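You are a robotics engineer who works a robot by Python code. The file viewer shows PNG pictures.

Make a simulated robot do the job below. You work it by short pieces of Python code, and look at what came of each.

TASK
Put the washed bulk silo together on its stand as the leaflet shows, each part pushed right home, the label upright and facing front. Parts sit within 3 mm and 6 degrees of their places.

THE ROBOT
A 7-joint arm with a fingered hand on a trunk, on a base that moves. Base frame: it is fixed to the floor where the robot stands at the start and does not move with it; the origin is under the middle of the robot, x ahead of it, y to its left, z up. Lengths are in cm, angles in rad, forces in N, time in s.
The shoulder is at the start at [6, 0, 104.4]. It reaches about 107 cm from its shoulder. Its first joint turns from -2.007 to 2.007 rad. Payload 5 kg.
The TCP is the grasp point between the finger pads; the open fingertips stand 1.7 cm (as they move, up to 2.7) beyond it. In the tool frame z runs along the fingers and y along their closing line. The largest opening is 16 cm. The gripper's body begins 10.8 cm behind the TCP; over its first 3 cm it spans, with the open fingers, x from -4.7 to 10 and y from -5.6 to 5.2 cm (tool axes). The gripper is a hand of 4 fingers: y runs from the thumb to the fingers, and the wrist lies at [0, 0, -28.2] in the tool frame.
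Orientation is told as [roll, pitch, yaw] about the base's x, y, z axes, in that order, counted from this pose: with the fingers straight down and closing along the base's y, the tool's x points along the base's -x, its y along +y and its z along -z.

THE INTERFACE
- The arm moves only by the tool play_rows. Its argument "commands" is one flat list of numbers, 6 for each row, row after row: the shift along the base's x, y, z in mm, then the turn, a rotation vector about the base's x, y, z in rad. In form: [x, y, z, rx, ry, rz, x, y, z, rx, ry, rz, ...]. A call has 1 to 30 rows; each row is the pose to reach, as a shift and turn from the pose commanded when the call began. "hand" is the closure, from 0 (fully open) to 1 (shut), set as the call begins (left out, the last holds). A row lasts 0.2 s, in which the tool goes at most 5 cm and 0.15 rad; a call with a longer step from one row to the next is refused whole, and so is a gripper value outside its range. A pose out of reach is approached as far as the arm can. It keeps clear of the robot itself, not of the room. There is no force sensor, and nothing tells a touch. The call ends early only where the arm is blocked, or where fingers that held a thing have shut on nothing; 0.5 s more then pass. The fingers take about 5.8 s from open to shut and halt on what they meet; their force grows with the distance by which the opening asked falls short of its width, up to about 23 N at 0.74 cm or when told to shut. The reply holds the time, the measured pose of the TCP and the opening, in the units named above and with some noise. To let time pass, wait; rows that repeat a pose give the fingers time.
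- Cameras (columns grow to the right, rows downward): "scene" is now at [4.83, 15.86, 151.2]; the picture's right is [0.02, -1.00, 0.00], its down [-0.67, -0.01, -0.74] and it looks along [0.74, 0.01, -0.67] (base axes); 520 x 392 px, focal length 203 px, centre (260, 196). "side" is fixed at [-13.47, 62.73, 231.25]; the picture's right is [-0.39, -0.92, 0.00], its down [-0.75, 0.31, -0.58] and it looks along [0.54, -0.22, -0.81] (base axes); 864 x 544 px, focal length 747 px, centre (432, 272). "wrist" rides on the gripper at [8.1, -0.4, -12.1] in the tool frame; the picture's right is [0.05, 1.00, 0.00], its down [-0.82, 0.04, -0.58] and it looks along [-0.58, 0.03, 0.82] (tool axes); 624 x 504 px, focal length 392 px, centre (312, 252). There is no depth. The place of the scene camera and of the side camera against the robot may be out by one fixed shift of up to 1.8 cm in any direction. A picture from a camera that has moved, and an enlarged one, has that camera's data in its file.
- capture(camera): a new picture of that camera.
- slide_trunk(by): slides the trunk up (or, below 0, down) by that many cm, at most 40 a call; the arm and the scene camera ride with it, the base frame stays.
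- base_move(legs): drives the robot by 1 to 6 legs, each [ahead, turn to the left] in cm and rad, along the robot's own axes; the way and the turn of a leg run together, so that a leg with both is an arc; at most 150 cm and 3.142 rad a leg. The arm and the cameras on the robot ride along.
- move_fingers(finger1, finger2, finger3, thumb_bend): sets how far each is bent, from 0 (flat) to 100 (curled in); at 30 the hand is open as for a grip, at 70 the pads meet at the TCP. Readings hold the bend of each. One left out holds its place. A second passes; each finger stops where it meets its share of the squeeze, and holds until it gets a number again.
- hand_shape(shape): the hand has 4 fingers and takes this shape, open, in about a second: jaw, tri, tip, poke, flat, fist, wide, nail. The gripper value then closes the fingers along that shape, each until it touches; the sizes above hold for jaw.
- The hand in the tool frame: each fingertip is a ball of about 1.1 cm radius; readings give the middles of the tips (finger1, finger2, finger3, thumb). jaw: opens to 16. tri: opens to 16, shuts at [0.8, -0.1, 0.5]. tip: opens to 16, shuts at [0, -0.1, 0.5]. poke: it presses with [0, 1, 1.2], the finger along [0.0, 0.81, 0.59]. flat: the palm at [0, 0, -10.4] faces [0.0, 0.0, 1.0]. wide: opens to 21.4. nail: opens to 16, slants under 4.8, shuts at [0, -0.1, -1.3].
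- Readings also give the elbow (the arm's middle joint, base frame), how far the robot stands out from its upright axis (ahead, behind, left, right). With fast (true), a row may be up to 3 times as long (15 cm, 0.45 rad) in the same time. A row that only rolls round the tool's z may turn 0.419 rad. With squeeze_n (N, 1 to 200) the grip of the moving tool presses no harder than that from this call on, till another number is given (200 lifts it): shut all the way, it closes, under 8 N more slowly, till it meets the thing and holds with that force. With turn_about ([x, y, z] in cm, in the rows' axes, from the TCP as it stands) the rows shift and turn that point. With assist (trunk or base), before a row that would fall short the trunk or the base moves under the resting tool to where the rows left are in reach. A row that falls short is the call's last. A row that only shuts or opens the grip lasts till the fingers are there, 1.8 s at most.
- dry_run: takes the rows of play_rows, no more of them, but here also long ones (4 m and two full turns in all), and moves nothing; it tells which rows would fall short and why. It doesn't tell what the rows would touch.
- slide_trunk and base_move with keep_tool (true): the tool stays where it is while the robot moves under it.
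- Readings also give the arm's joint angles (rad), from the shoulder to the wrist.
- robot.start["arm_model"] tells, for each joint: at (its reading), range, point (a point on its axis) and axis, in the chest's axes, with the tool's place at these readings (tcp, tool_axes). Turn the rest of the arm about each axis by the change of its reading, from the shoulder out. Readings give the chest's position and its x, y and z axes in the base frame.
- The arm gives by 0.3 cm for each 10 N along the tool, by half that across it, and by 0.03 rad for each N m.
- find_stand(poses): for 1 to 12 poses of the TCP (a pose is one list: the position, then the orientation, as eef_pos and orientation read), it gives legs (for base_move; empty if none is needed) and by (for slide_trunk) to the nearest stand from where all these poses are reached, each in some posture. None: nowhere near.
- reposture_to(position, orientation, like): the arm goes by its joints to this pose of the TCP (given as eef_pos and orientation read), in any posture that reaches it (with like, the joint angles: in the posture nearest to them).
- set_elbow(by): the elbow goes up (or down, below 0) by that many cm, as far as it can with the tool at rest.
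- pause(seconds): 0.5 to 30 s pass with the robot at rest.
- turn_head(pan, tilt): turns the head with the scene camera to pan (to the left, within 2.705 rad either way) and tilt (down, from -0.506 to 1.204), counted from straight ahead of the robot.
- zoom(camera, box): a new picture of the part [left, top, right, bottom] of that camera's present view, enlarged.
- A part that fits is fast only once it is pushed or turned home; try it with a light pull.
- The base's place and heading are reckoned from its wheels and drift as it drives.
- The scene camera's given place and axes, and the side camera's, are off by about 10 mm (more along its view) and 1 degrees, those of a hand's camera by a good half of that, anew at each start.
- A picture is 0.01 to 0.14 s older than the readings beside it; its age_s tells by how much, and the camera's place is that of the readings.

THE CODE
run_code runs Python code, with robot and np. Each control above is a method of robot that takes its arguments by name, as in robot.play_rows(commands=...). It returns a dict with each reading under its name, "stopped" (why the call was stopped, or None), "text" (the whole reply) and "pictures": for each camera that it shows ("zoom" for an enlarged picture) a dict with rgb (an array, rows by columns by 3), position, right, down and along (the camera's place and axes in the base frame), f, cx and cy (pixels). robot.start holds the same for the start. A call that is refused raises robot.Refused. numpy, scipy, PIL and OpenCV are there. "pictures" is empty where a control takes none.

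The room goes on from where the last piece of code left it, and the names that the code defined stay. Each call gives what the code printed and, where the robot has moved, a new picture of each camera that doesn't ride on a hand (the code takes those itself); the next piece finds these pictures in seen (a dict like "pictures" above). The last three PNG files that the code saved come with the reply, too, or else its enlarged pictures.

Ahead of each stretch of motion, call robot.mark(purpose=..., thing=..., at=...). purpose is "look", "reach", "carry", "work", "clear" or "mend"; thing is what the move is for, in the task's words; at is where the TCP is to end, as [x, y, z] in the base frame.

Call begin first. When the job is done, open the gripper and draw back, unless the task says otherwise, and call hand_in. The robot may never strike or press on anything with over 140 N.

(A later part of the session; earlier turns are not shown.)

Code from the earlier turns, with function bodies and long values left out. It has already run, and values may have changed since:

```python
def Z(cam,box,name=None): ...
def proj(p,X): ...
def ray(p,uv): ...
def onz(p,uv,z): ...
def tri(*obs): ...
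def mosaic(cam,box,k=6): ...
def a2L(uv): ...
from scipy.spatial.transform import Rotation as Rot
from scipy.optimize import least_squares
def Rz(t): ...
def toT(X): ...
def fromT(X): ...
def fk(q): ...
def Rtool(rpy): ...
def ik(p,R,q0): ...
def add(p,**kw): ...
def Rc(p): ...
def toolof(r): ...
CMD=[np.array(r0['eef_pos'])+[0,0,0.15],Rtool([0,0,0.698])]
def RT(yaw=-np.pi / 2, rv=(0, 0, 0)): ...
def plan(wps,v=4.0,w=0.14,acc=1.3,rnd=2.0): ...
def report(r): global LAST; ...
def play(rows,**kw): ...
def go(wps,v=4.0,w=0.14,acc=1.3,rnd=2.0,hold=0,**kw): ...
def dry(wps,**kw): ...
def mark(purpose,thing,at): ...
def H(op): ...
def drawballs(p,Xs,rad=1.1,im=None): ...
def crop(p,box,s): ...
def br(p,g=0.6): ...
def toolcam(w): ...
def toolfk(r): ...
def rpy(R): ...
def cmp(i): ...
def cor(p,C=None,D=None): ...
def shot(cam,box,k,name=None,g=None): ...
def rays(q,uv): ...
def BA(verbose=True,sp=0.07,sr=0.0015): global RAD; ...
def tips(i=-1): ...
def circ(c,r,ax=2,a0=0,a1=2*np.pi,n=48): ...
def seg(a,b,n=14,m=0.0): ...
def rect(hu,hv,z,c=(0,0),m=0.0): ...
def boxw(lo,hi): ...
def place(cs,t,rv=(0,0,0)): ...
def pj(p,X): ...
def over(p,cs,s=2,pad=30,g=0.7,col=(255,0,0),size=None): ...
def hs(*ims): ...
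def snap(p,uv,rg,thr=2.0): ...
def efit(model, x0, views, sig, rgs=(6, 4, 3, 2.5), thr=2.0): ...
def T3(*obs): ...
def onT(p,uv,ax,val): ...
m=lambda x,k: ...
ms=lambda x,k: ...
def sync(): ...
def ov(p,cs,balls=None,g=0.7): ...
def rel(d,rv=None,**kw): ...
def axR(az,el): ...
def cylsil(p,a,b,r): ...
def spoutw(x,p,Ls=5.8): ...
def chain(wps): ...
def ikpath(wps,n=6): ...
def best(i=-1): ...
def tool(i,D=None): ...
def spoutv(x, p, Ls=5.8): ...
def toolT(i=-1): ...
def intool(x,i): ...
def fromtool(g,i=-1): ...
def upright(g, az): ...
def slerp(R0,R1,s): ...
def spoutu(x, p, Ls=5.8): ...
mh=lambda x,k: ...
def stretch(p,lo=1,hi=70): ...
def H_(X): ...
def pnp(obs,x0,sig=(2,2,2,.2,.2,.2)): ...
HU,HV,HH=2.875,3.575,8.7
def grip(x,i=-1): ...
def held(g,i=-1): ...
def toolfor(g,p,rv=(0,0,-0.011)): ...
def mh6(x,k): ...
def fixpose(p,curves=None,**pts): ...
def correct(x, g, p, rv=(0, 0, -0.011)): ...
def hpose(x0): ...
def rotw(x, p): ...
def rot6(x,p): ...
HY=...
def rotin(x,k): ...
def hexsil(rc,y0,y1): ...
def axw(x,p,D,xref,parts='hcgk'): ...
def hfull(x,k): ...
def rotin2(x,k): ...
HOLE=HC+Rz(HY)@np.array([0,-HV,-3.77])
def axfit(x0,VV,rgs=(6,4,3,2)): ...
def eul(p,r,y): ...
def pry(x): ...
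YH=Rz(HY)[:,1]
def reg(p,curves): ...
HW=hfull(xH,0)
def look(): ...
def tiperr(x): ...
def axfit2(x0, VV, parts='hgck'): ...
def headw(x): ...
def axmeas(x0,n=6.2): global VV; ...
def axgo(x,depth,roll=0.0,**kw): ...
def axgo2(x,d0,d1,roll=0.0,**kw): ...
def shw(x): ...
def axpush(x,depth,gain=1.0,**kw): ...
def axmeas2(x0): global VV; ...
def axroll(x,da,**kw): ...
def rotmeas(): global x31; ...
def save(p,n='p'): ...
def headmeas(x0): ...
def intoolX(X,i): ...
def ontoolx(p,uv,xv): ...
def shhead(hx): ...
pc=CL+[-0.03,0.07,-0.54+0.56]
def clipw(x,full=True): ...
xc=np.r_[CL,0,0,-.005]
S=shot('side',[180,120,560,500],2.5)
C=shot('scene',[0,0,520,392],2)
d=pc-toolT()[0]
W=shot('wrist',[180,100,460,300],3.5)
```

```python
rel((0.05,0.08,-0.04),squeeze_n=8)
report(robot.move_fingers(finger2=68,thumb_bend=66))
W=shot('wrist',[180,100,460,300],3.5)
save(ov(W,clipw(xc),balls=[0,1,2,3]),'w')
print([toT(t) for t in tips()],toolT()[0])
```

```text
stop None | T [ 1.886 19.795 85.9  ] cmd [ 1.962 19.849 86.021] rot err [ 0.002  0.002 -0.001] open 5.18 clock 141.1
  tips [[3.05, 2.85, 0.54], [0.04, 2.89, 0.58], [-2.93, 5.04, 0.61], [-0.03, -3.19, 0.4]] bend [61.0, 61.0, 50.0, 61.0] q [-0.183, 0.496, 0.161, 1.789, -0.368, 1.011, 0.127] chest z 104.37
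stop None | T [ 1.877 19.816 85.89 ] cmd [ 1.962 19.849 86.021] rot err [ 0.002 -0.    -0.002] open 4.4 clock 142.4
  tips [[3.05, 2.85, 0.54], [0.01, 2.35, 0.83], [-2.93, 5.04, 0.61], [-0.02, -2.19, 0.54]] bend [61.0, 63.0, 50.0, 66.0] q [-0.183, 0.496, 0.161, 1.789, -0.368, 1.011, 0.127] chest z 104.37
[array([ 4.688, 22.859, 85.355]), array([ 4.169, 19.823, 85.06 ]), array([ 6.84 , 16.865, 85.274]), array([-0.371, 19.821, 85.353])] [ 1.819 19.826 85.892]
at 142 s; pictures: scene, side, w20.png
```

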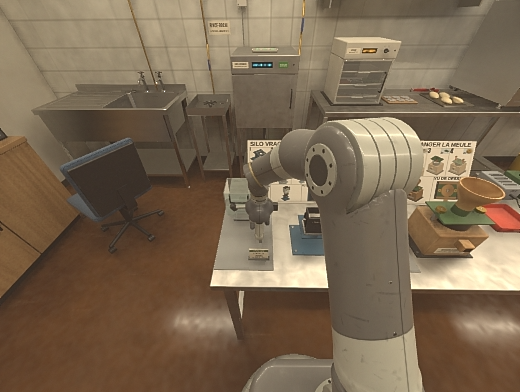

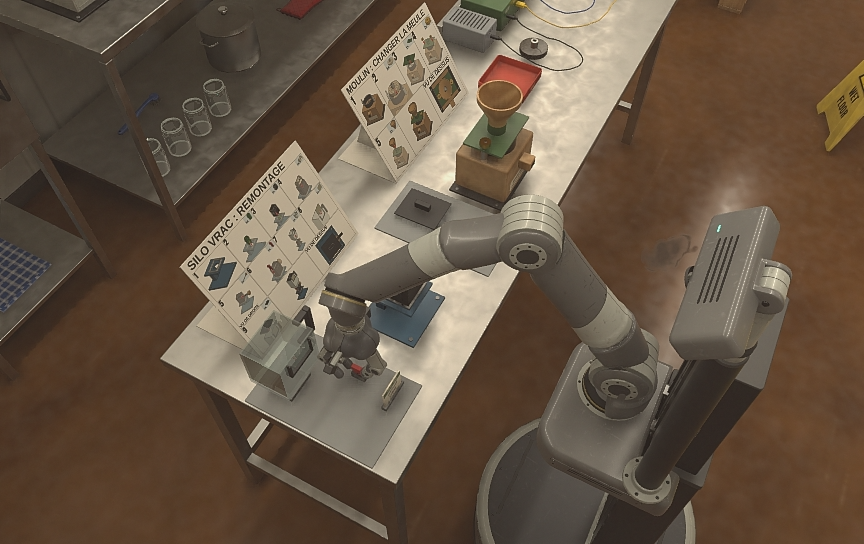

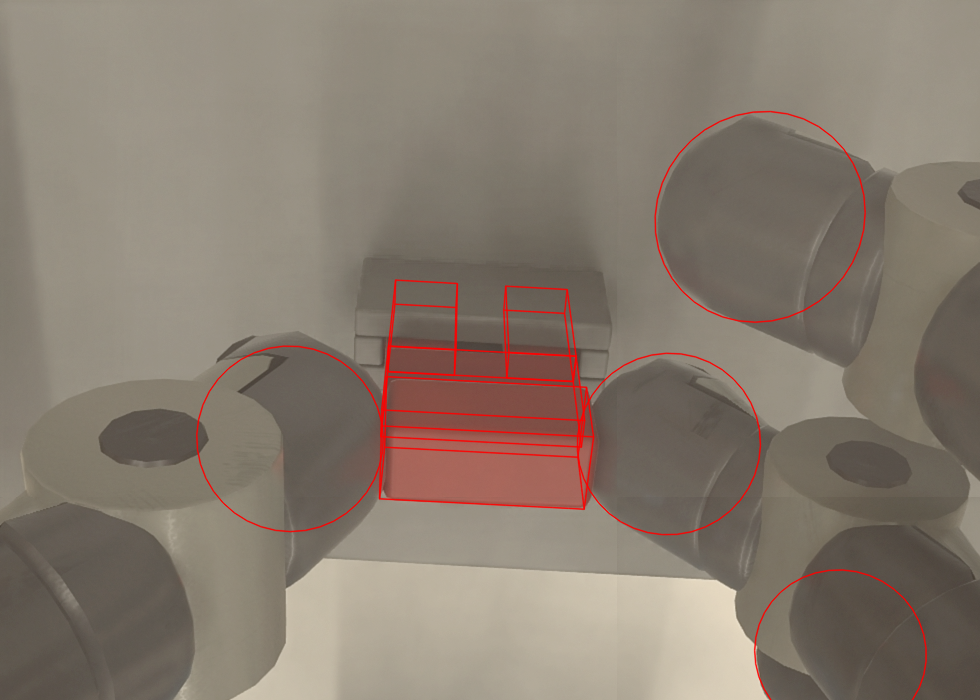

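```python
report(robot.move_fingers(finger2=70,thumb_bend=70))
W=shot('wrist',[180,100,460,300],3.5)
save(ov(W,clipw(xc),balls=[0,1,2,3]),'w')
print([toT(t) for t in tips()],toolT()[0])
```

```text
stop None | T [ 1.855 19.821 85.95 ] cmd [ 1.962 19.849 86.021] rot err [ 0.002 -0.    -0.002] open 4.13 clock 143.3
  tips [[3.05, 2.85, 0.54], [-0.12, 2.47, 0.9], [-2.93, 5.04, 0.61], [0.06, -1.93, 0.62]] bend [61.0, 62.0, 50.0, 69.0] q [-0.183, 0.494, 0.161, 1.789, -0.368, 1.012, 0.126] chest z 104.37
[array([ 4.672, 22.863, 85.445]), array([ 4.272, 19.696, 85.079]), array([ 6.825, 16.869, 85.364]), array([-0.126, 19.903, 85.36 ])] [ 1.803 19.83  85.98 ]
at 143 s; pictures: scene, side, w21.png
```

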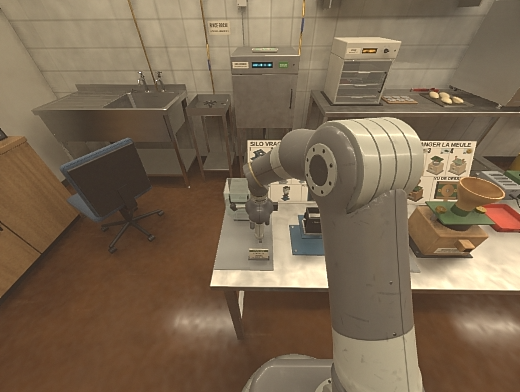

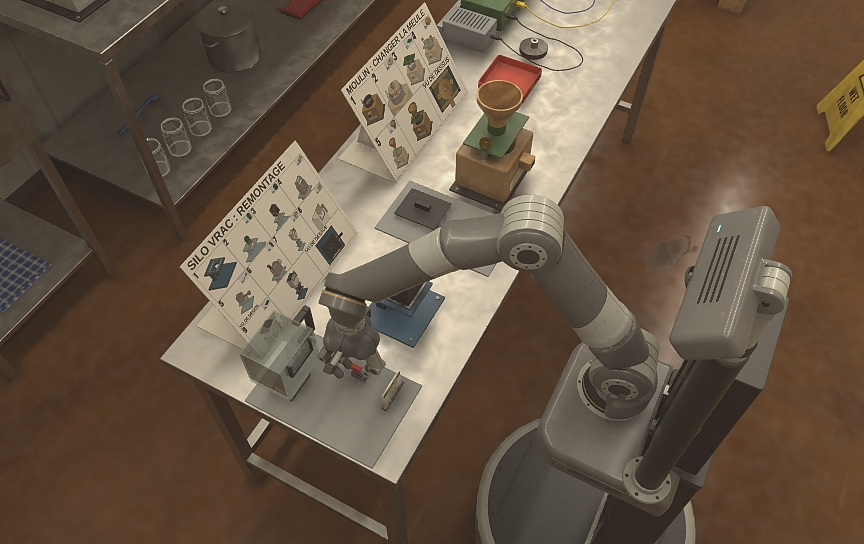

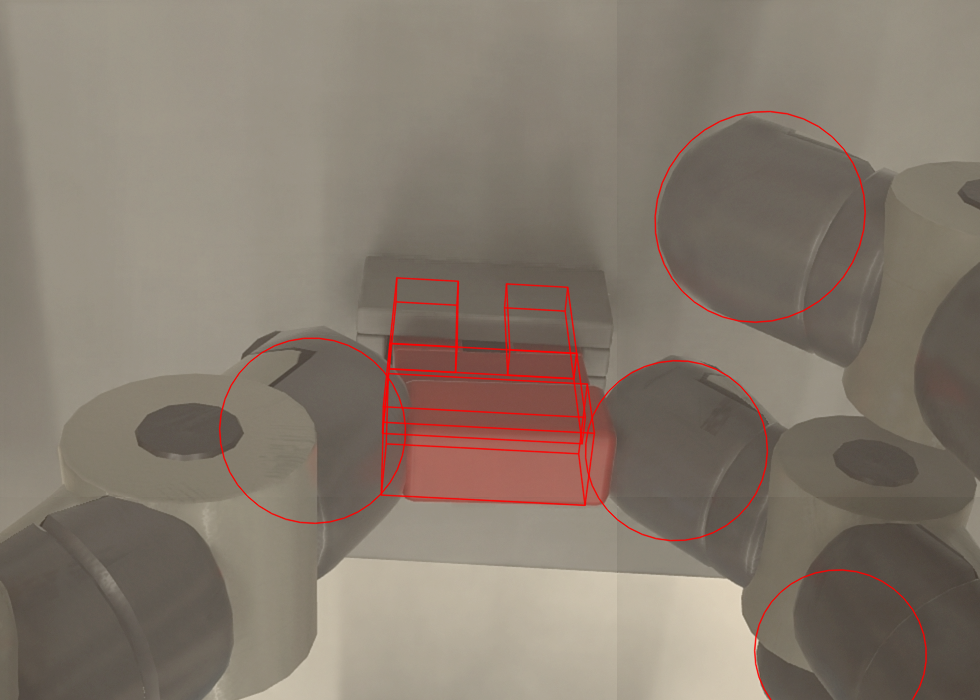

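```python
mark('carry','red clip',(1.2,3.3,98.2))
rel((-0.1,0,1.3),v=0.8,acc=0.5)
W=shot('wrist',[180,100,460,300],3.5)
save(br(W,0.7),'w')
print([toT(t) for t in tips()],toolT()[0])
```

```text
stop None | T [ 1.882 19.837 87.15 ] cmd [ 1.862 19.849 87.321] rot err [ 0.002 -0.    -0.002] open 4.02 clock 144.4
  tips [[3.05, 2.85, 0.54], [0.04, 2.61, 0.91], [-2.93, 5.04, 0.61], [-0.04, -1.84, 0.67]] bend [61.0, 62.0, 50.0, 69.0] q [-0.183, 0.475, 0.162, 1.782, -0.374, 1.044, 0.113] chest z 104.37
[array([ 4.656, 22.886, 86.659]), array([ 4.398, 19.878, 86.286]), array([ 6.81 , 16.893, 86.581]), array([-0.052, 19.824, 86.53 ])] [ 1.788 19.852 87.198]
at 144 s; pictures: scene, side, w22.png
```

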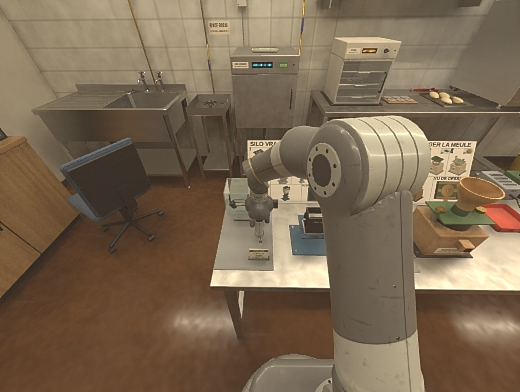

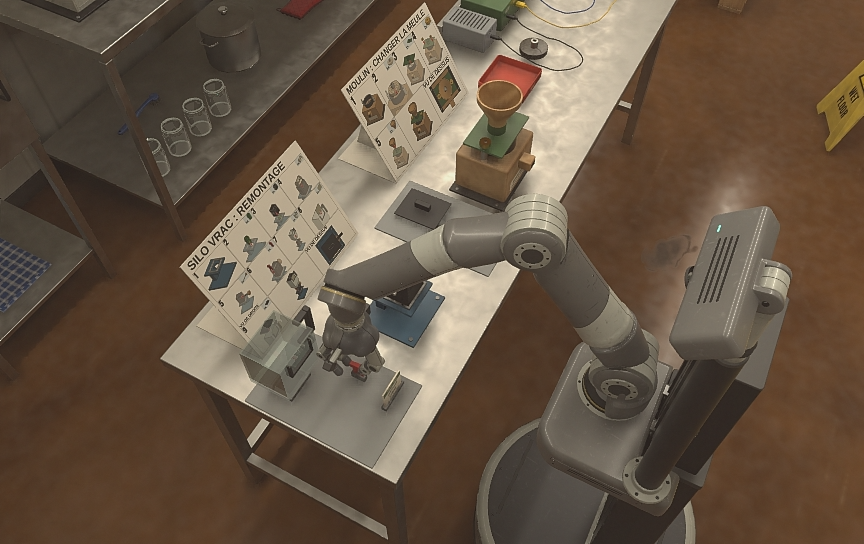

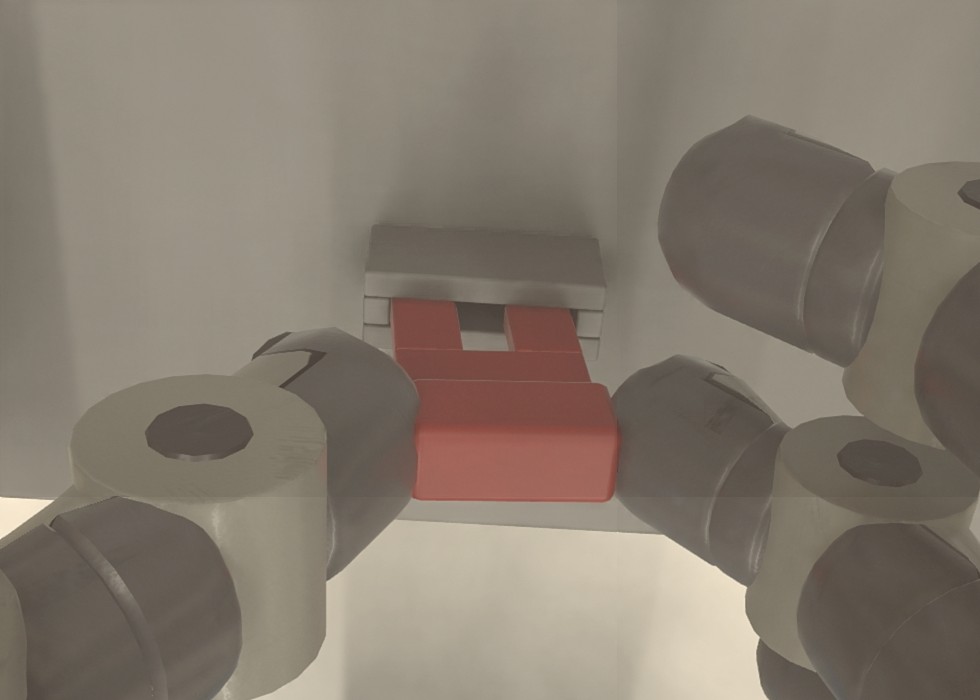

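```python
go([(1.86,19.85,92.0),(1.3,13,101.0),(1.1,5.2,102.6)],v=2.6,acc=0.6,rnd=1.6)
W=shot('wrist',[150,60,500,330],3);S=shot('side',[350,200,470,330],6);C=shot('scene',[285,165,365,250],8)
save(br(W,0.7),'w');save(hs(br(S,.7),br(C,.7)),'s')
print([toT(t) for t in tips()],toolT()[0])
```

```text
stop None | T [  1.252   4.934 102.75 ] cmd [  1.1   5.2 102.6] rot err [ 0.002 -0.    -0.002] open 3.92 clock 147.5
  tips [[3.05, 2.85, 0.54], [0.02, 2.47, 0.87], [-2.93, 5.04, 0.61], [-0.02, -1.74, 0.54]] bend [61.0, 62.0, 50.0, 70.0] q [0.035, 0.23, 0.08, 1.702, -0.428, 1.433, -0.353] chest z 104.37
[array([  4.041,   8.029, 102.265]), array([  3.641,   5.003, 101.93 ]), array([  6.191,   2.035, 102.185]), array([ -0.569,   4.99 , 102.257])] [  1.17    4.998 102.798]
at 148 s; pictures: scene, side, w23.png, s24.png
```

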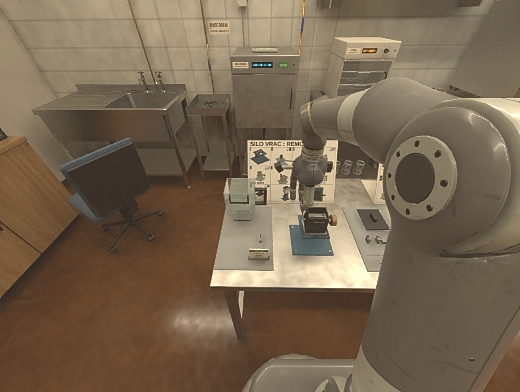

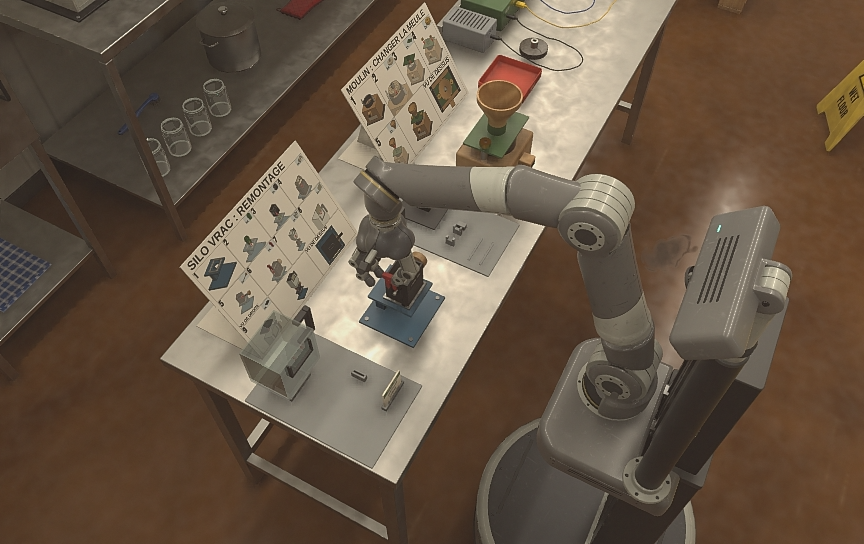

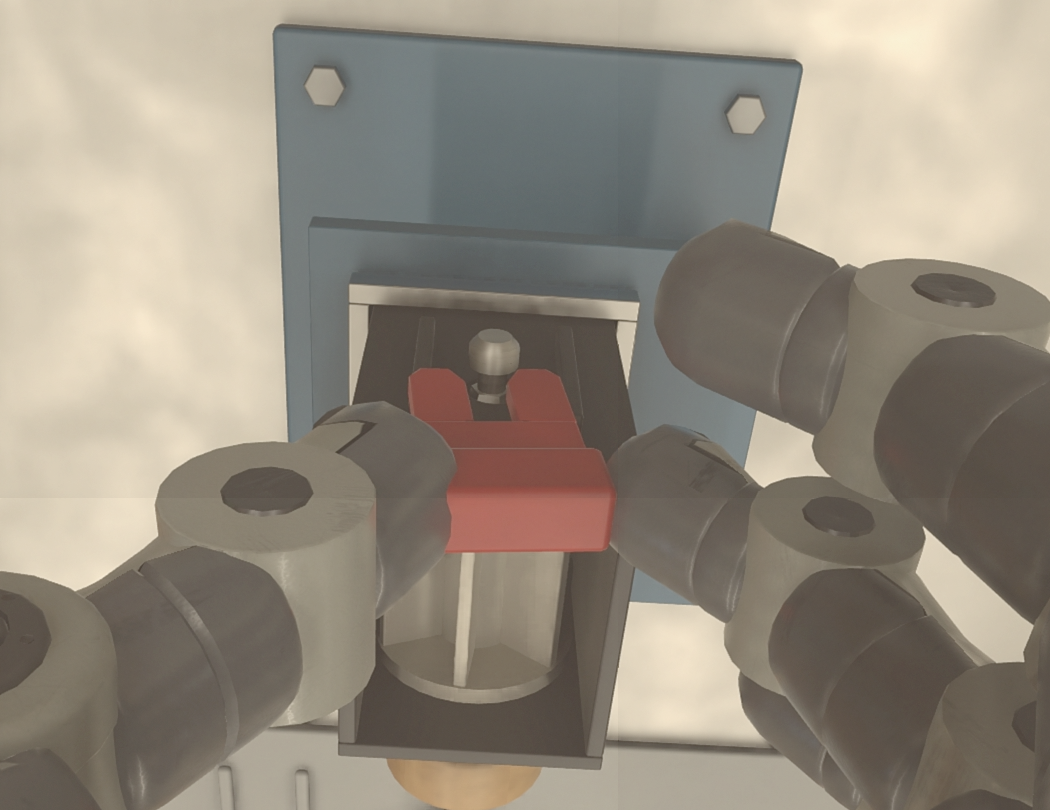

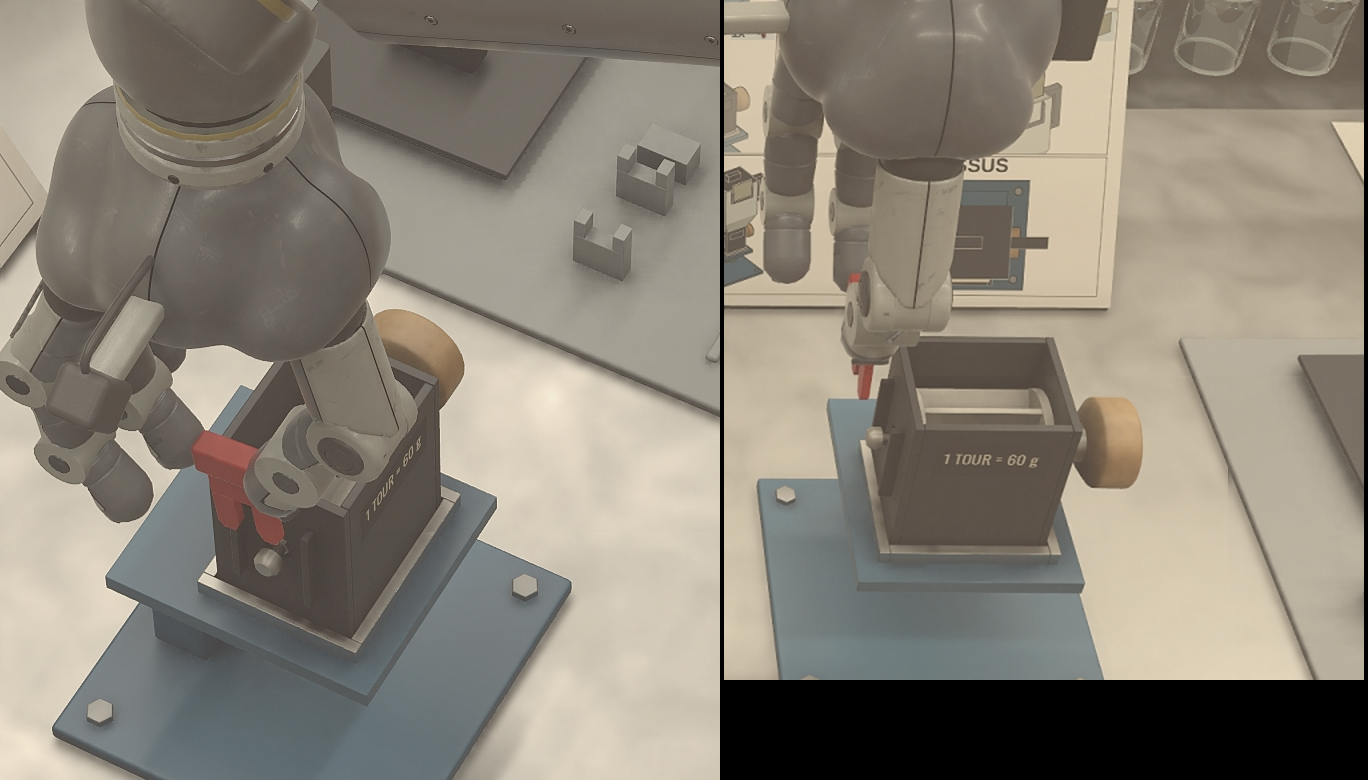

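```python
fixpose(W,None,boltFL=(324,87),boltBL=(745,115))
reg(C,HW)
Wc=shot('wrist',[270,160,370,250],6);Sc=shot('side',[375,262,415,308],6)
save(hs(br(crop(Wc,[0,0,600,540],1.5),0.7),br(crop(Sc,[0,0,240,276],3),0.7)),'w')
x0=np.r_[1.6,5.0,102.62,eul(0,0.1,0)]
save(hs(over(W,clipw(x0)+HW,size=600),over(S,clipw(x0)+HW,size=600),over(C,clipw(x0)+HW,size=600)),'o')
```

```text
pose fix [-0.045  0.033 -0.012  0.     0.    -0.   ] rms 0.23
reg [-0.037  0.04 ]
at 148 s; pictures: w25.png, o26.png
```

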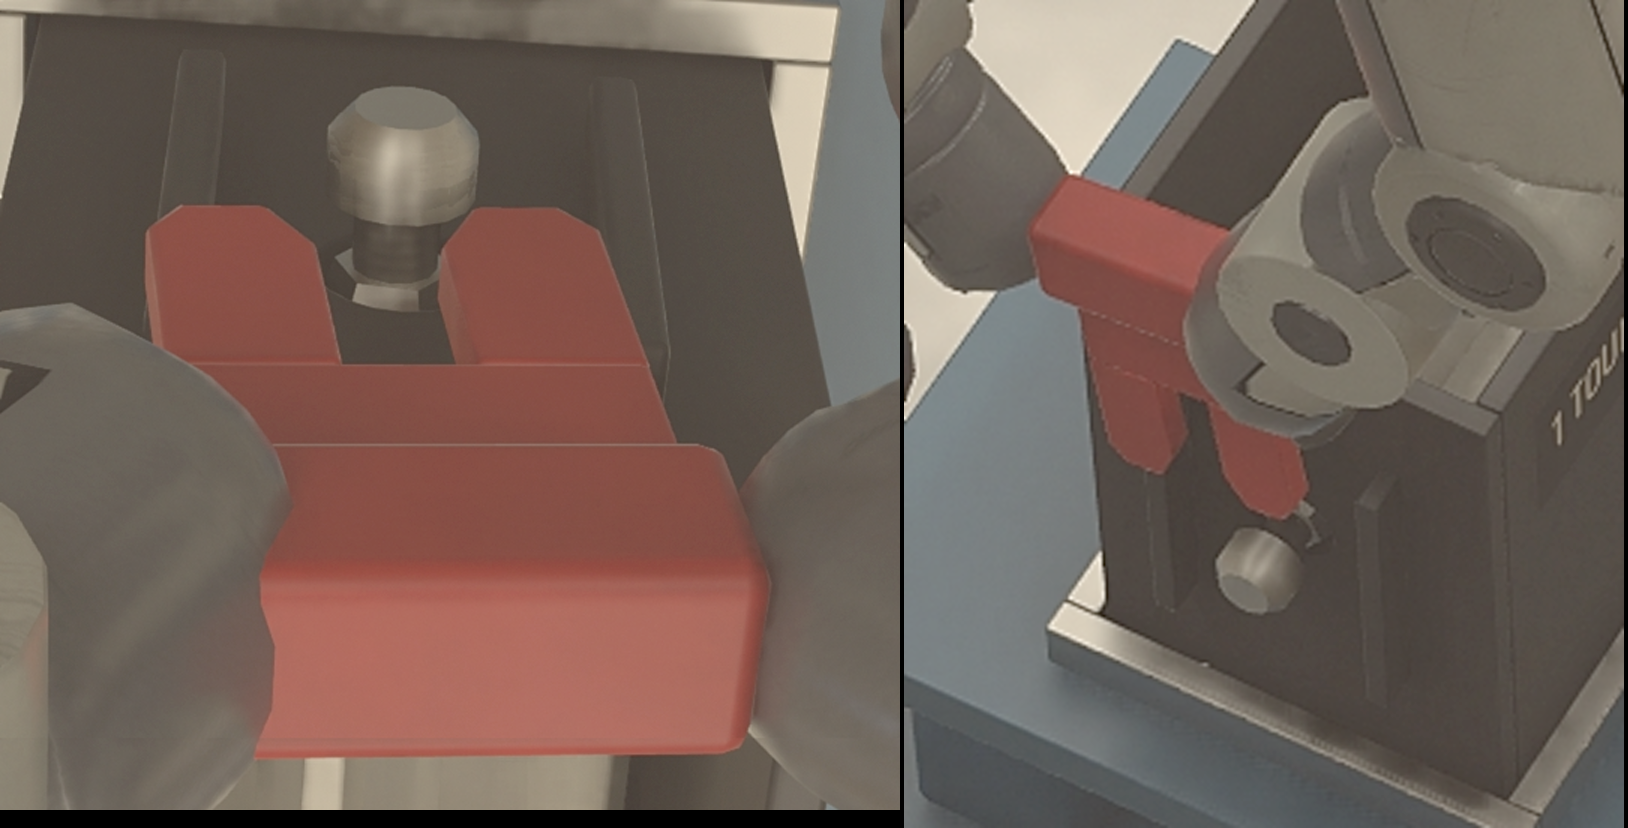

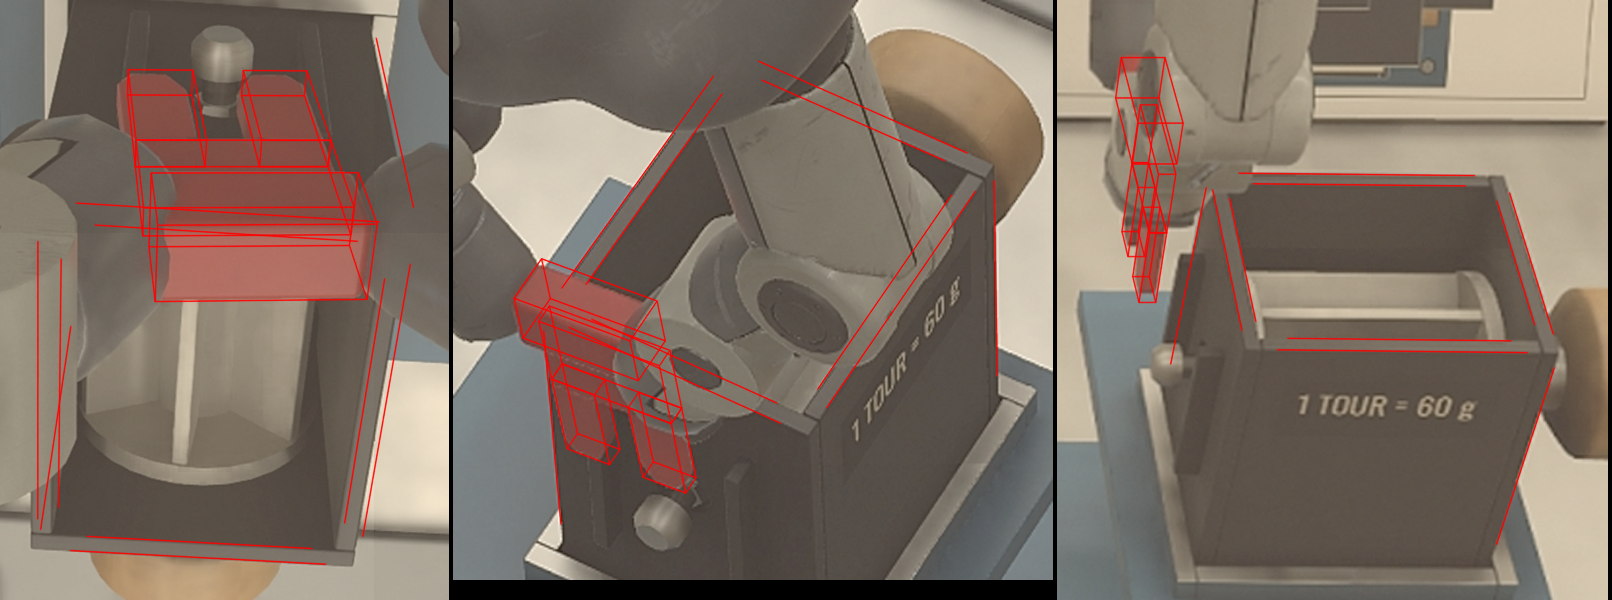

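```python
Wc2=crop(Wc,[0,0,600,540],1.5);Sc2=crop(Sc,[0,0,240,276],3)
Cc=crop(C,[100,250,220,520],3);save(br(Cc,.7),'c')
def cpts(y):
    bw,ht,to,ti,ch,st,sw=y[6:13]
    return [(Wc2,(-to,-.11,-ht),(183,206)),(Wc2,(-ti,-.11,-ht),(262,206)),(Wc2,(ti,-.11,-ht),(476,208)),(Wc2,(to,-.11,-ht),(559,208)),
     (Wc2,(-bw,-.11,-ht+ch),(147,234)),(Wc2,(bw,-.11,-ht+ch),(599,232)),(Wc2,(-sw,-.11,-st),(341,364)),(Wc2,(sw,-.11,-st),(478,364)),(Wc2,(bw,-.11,-st),(646,365)),
     (Wc2,(1.215,.5,-1.17),(722,444)),(Wc2,(1.215,.5,0),(772,578)),(Wc2,(1.215,-.5,0),(750,754)),
     (Sc2,(to,-.11,-ht),(218,460)),(Sc2,(ti,-.11,-ht),(254,474)),(Sc2,(-ti,-.11,-ht),(343,503)),(Sc2,(-to,-.11,-ht),(381,518)),
     (Sc2,(1.215,.5,0),(126,228)),(Sc2,(1.215,-.5,0),(168,171)),(Sc2,(1.215,.5,-1.17),(136,290)),(Sc2,(bw,-.11,-st),(182,364))]
y0=np.r_[x0,1.25,5.27,1.05,.6,.4,3.15,.36]
sg=np.r_[1,1,1,.2,.2,.2,.1,.1,.3,.3,.3,.1,.1]
f=lambda y:np.concatenate([(pj(p,place([np.array([X],float)],y[:3],y[3:6])[0])[0]-uv)/3 for p,X,uv in cpts(y)]+[(y-y0)/sg])
s=least_squares(f,y0);print(s.x,np.sqrt(np.mean(s.fun**2)),np.sqrt(np.diag(np.linalg.inv(s.jac.T@s.jac))));y=s.x
print(Rot.from_rotvec(y[3:6]).as_euler('yxz'))
# rails and axle
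for n,uv in dict(frIn=(225,55),frOut=(178,53),bkIn=(594,78),bkOut=(635,80),bkTopOut=(668,352)).items(): print(n,onT(Wc2,uv,1,3.21),onT(Wc2,uv,1,3.1))
for n,uv in dict(tip=(406,107),headIn=(403,225),grooveIn=(396,287),hex=(388,310)).items(): print(n,[onT(Wc2,uv,2,93.587+dz) for dz in(0,.3,.5)])
```

```text
[  1.542   5.084 102.791   0.001   0.116   0.003   1.273   5.116   1.088   0.614   0.366   3.183   0.363] 1.1886705121352406 [0.014 0.037 0.056 0.007 0.004 0.006 0.01  0.059 0.011 0.011 0.031 0.037 0.011]
[0.116 0.001 0.003]
frIn [-0.083  3.21  91.424] [-0.09   3.1   91.161]
frOut [-0.432  3.21  91.431] [-0.443  3.1   91.167]
bkIn [ 2.666  3.21  91.507] [ 2.688  3.1   91.245]
bkOut [ 2.972  3.21  91.506] [ 2.997  3.1   91.244]
bkTopOut [ 2.941  3.21  95.895] [ 2.966  3.1   95.679]
tip [array([ 1.228,  3.802, 93.587]), array([ 1.22 ,  3.931, 93.887]), array([ 1.215,  4.018, 94.087])]
headIn [array([ 1.256,  2.922, 93.587]), array([ 1.248,  3.063, 93.887]), array([ 1.242,  3.157, 94.087])]
grooveIn [array([ 1.233,  2.442, 93.587]), array([ 1.225,  2.589, 93.887]), array([ 1.22 ,  2.688, 94.087])]
hex [array([ 1.186,  2.259, 93.587]), array([ 1.179,  2.409, 93.887]), array([ 1.174,  2.509, 94.087])]
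at 148 s; pictures: c27.png
```

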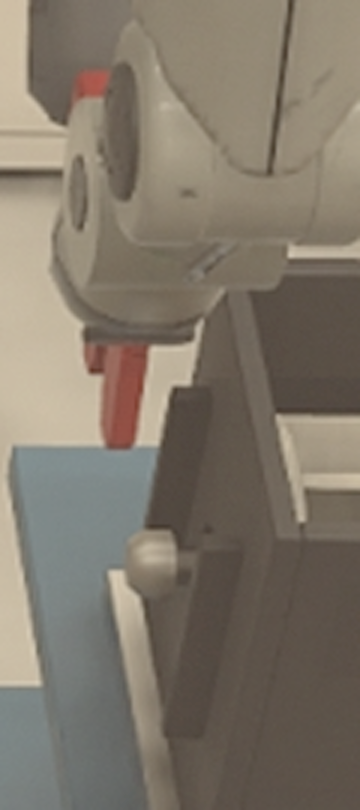

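```python
def cpts2(y):
    bw,ht,to,ti,ch,st,sw=y[6:13]
    return cpts(y)+[(Cc,(-to,-.11,-ht),(106,449)),(Cc,(-to,-.5,-ht),(133,449)),(Cc,(1.215,.5,0),(76,70))]
f=lambda y:np.concatenate([(pj(p,place([np.array([X],float)],y[:3],y[3:6])[0])[0]-uv)/3 for p,X,uv in cpts2(y)]+[(y-y0)/sg])
s=least_squares(f,y0);print(s.x,np.sqrt(np.mean(s.fun**2)));y=s.x;print((s.fun[:-13]*3).reshape(-1,2).round(1).tolist())
def clipw2(x,sh=y[6:13]):
    bw,ht,to,ti,ch,st,sw=sh
    cs=boxw((-1.215,-.5,-1.17),(1.215,.5,0))
    P=[(-bw,-1.4),(-bw,-ht+ch),(-to,-ht),(-ti,-ht),(-sw,-ht+.5),(-sw,-st),(sw,-st),(sw,-ht+.5),(ti,-ht),(to,-ht),(bw,-ht+ch),(bw,-1.4)]
    for v in(-.11,-.5): cs.append(np.array([(a,v,b) for a,b in P]))
    return place(cs,x[:3],x[3:6])
AX=HOLE+YH*(2*HV)  # left wall, on the axle line
print(AX)
RA=place(boxw((-1.68,0,-2.3),(-1.37,.6,2.2))+boxw((1.37,0,-2.3),(1.68,.6,2.2))+[circ((0,.6,0),.5,1),circ((0,.1,0),.3,1),circ((0,1.23,0),.35,1)],AX+(-.058,0,0),(0,0,HY))
save(hs(over(W,clipw2(y)+RA,size=600),over(S,clipw2(y)+RA,size=600,pad=10),over(C,clipw2(y)+RA,size=700,pad=10)),'o')
```

```text
[  1.548   5.064 102.759  -0.001   0.116   0.004   1.277   5.139   1.093   0.616   0.363   3.197   0.364] 1.1468833007603765
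[[-3.5, -0.4], [1.2, -0.8], [1.1, -3.7], [0.1, -4.1], [3.9, -0.4], [1.9, -0.8], [1.4, -0.5], [1.3, -1.8], [3.2, -4.4], [0.4, 0.4], [0.3, -7.0], [-1.7, 2.5], [8.7, -3.0], [6.7, -4.7], [6.0, -2.0], [2.4, -4.7], [1.5, -2.9], [1.4, -7.1], [6.7, -3.2], [7.4, -10.7], [-1.7, -1.2], [-1.9, -1.3], [-1.1, -0.0]]
[ 1.356  2.559 93.587]
at 148 s; pictures: o28.png
```

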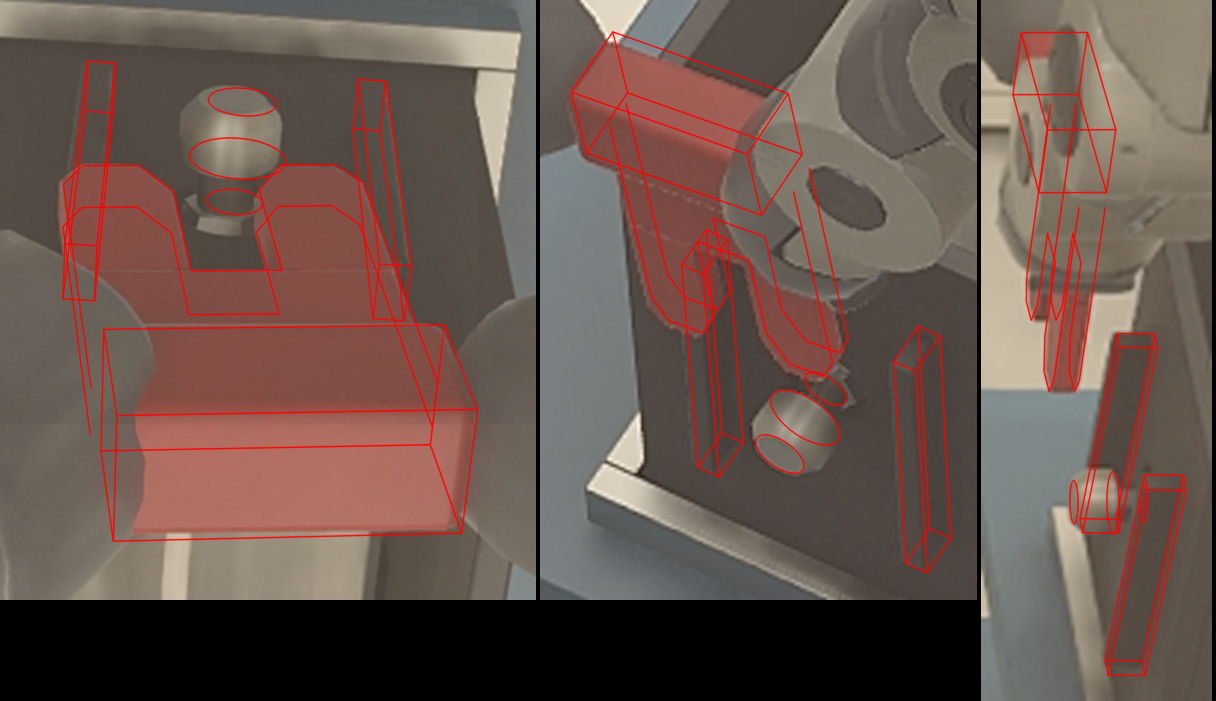

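```python
gc=grip(y[:6]);print(gc)
LP=np.array([0,-.305,-4.64])
def cliptarget(p,tilt):
    rv=eul(-tilt,0,HY);return np.array(p)-Rot.from_rotvec(rv).apply(LP),rv
p,rv=cliptarget((1.27,3.0,96.6),0.13)
wp=correct(y[:6],gc,p,rv);print(wp[0])
go([wp],v=1.2,w=0.05,acc=0.5)
def clipview(x):
    W=shot('wrist',[150,40,500,330],3);S=shot('side',[370,250,440,330],6);C=shot('scene',[285,165,365,250],8);reg(C,HW)
    return W,S,C
x=held(gc);W,S,C=clipview(x);print(x,place([LP[None]],x[:3],x[3:])[0])
save(br(W,.7),'w')
save(hs(over(W,clipw2(x)+RA,size=600),over(S,clipw2(x)+RA,size=600,pad=10),over(C,clipw2(x)+RA,size=700,pad=10)),'o')
```

```text
(array([0.014, 0.39 , 0.028]), array([[ 0.01 ,  1.   ,  0.004],
       [ 0.993, -0.011,  0.117],
       [ 0.117,  0.003, -0.993]]))
[  0.838   4.046 100.959]
stop None | T [  0.943   4.033 100.93 ] cmd [  0.838   4.046 100.959] rot err [-0.    -0.002  0.004] open 3.92 clock 149.2
  tips [[3.05, 2.85, 0.54], [0.02, 2.47, 0.87], [-2.93, 5.04, 0.61], [-0.02, -1.74, 0.54]] bend [61.0, 62.0, 50.0, 70.0] q [-0.026, 0.166, 0.075, 1.848, -0.517, 1.213, -0.131] chest z 104.37
reg [0.288 0.073]
[  1.28    3.963 100.926  -0.135   0.001  -0.012] [[ 1.268  3.039 96.368]]
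at 149 s; pictures: scene, side, w29.png, o30.png
```

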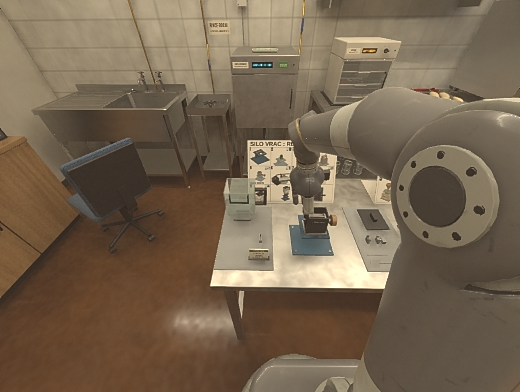

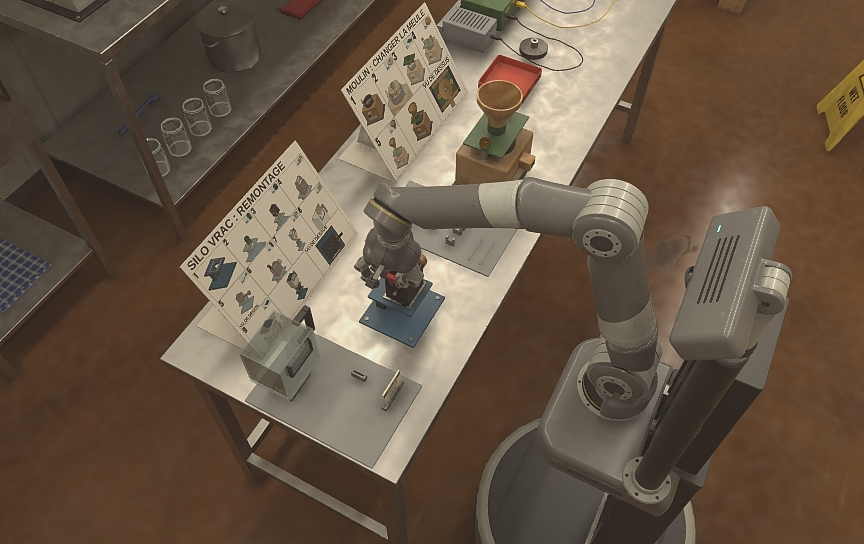

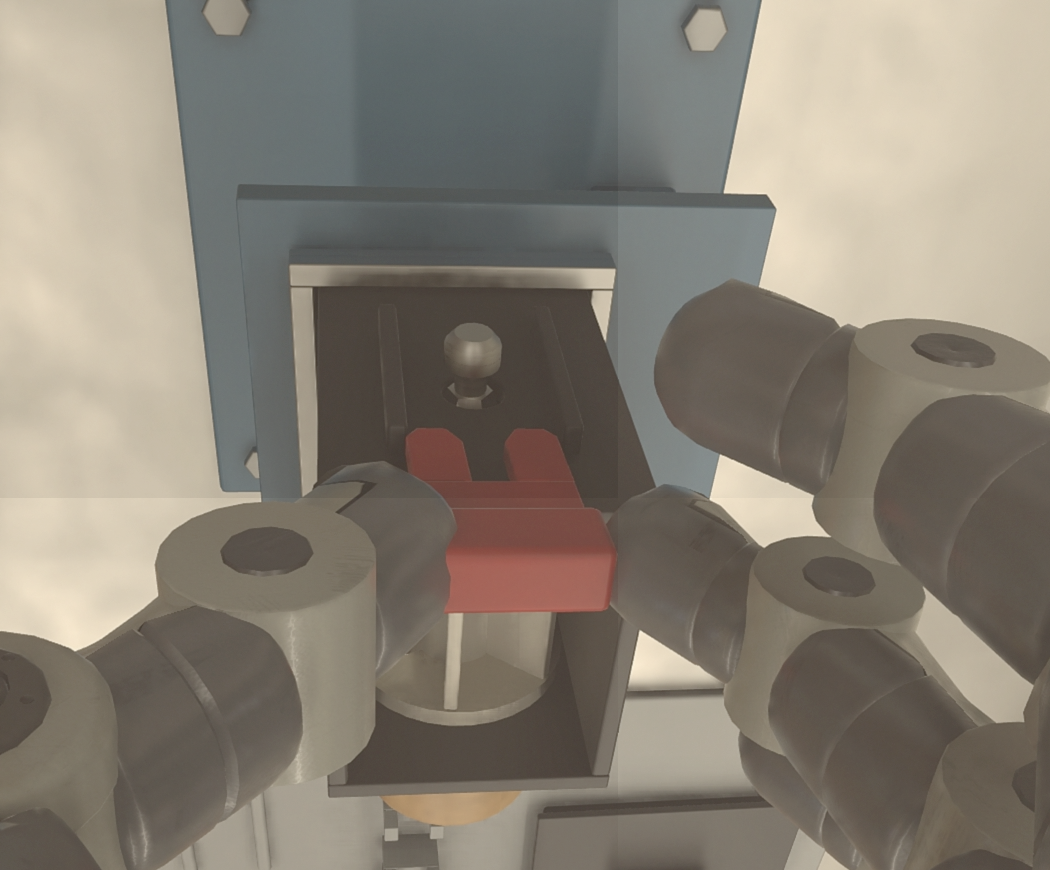

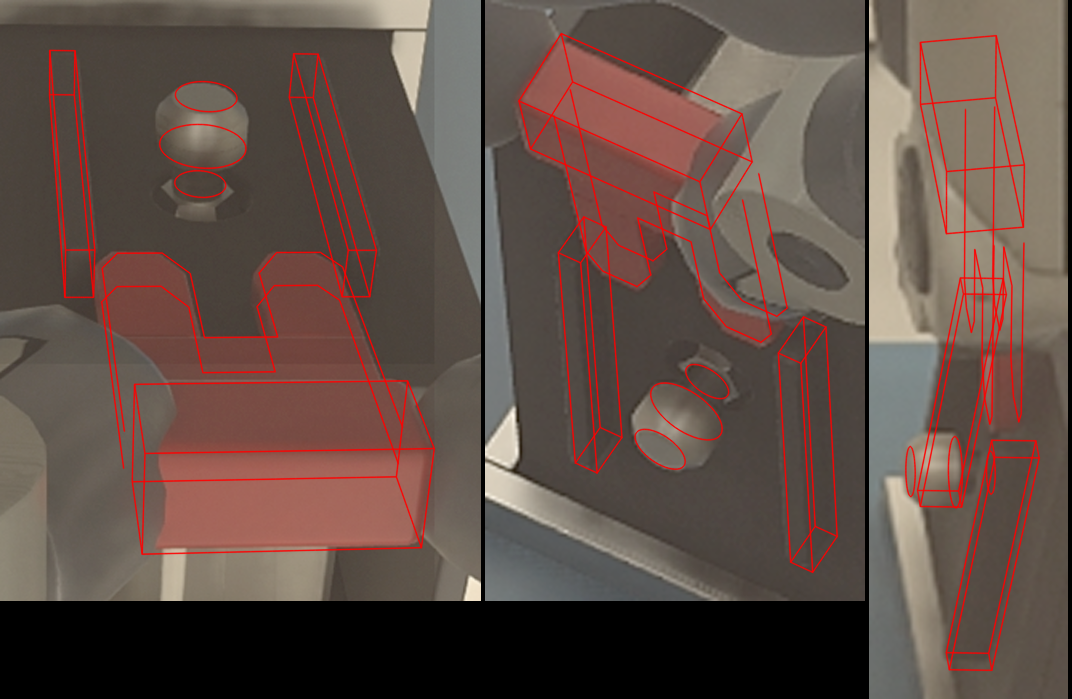

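```python
rel((0.0,-0.12,-2.05),v=0.8,acc=0.4)
x=held(gc);W,S,C=clipview(x);print(x,place([LP[None]],x[:3],x[3:])[0])
Wc=shot('wrist',[260,125,360,209],6);save(br(crop(Wc,[0,0,600,504],1.6),.7),'w')
save(hs(over(W,clipw2(x)+RA,size=600),over(S,clipw2(x)+RA,size=600,pad=10),over(C,clipw2(x)+RA,size=700,pad=10),br(crop(C,[110,330,200,520],3.5),.6)),'o')
```

```text
stop None | T [ 0.806  3.9   98.97 ] cmd [ 0.838  3.926 98.909] rot err [-0.     0.     0.004] open 3.93 clock 150.3
  tips [[3.05, 2.85, 0.54], [0.0, 2.7, 0.96], [-2.93, 5.04, 0.61], [-0.02, -1.74, 0.54]] bend [61.0, 62.0, 50.0, 70.0] q [-0.026, 0.183, 0.075, 1.88, -0.504, 1.155, -0.101] chest z 104.37
reg [0.251 0.168]
[ 1.206  3.909 98.946 -0.135  0.002 -0.013] [[ 1.191  2.984 94.389]]
at 150 s; pictures: scene, side, w31.png, o32.png
```

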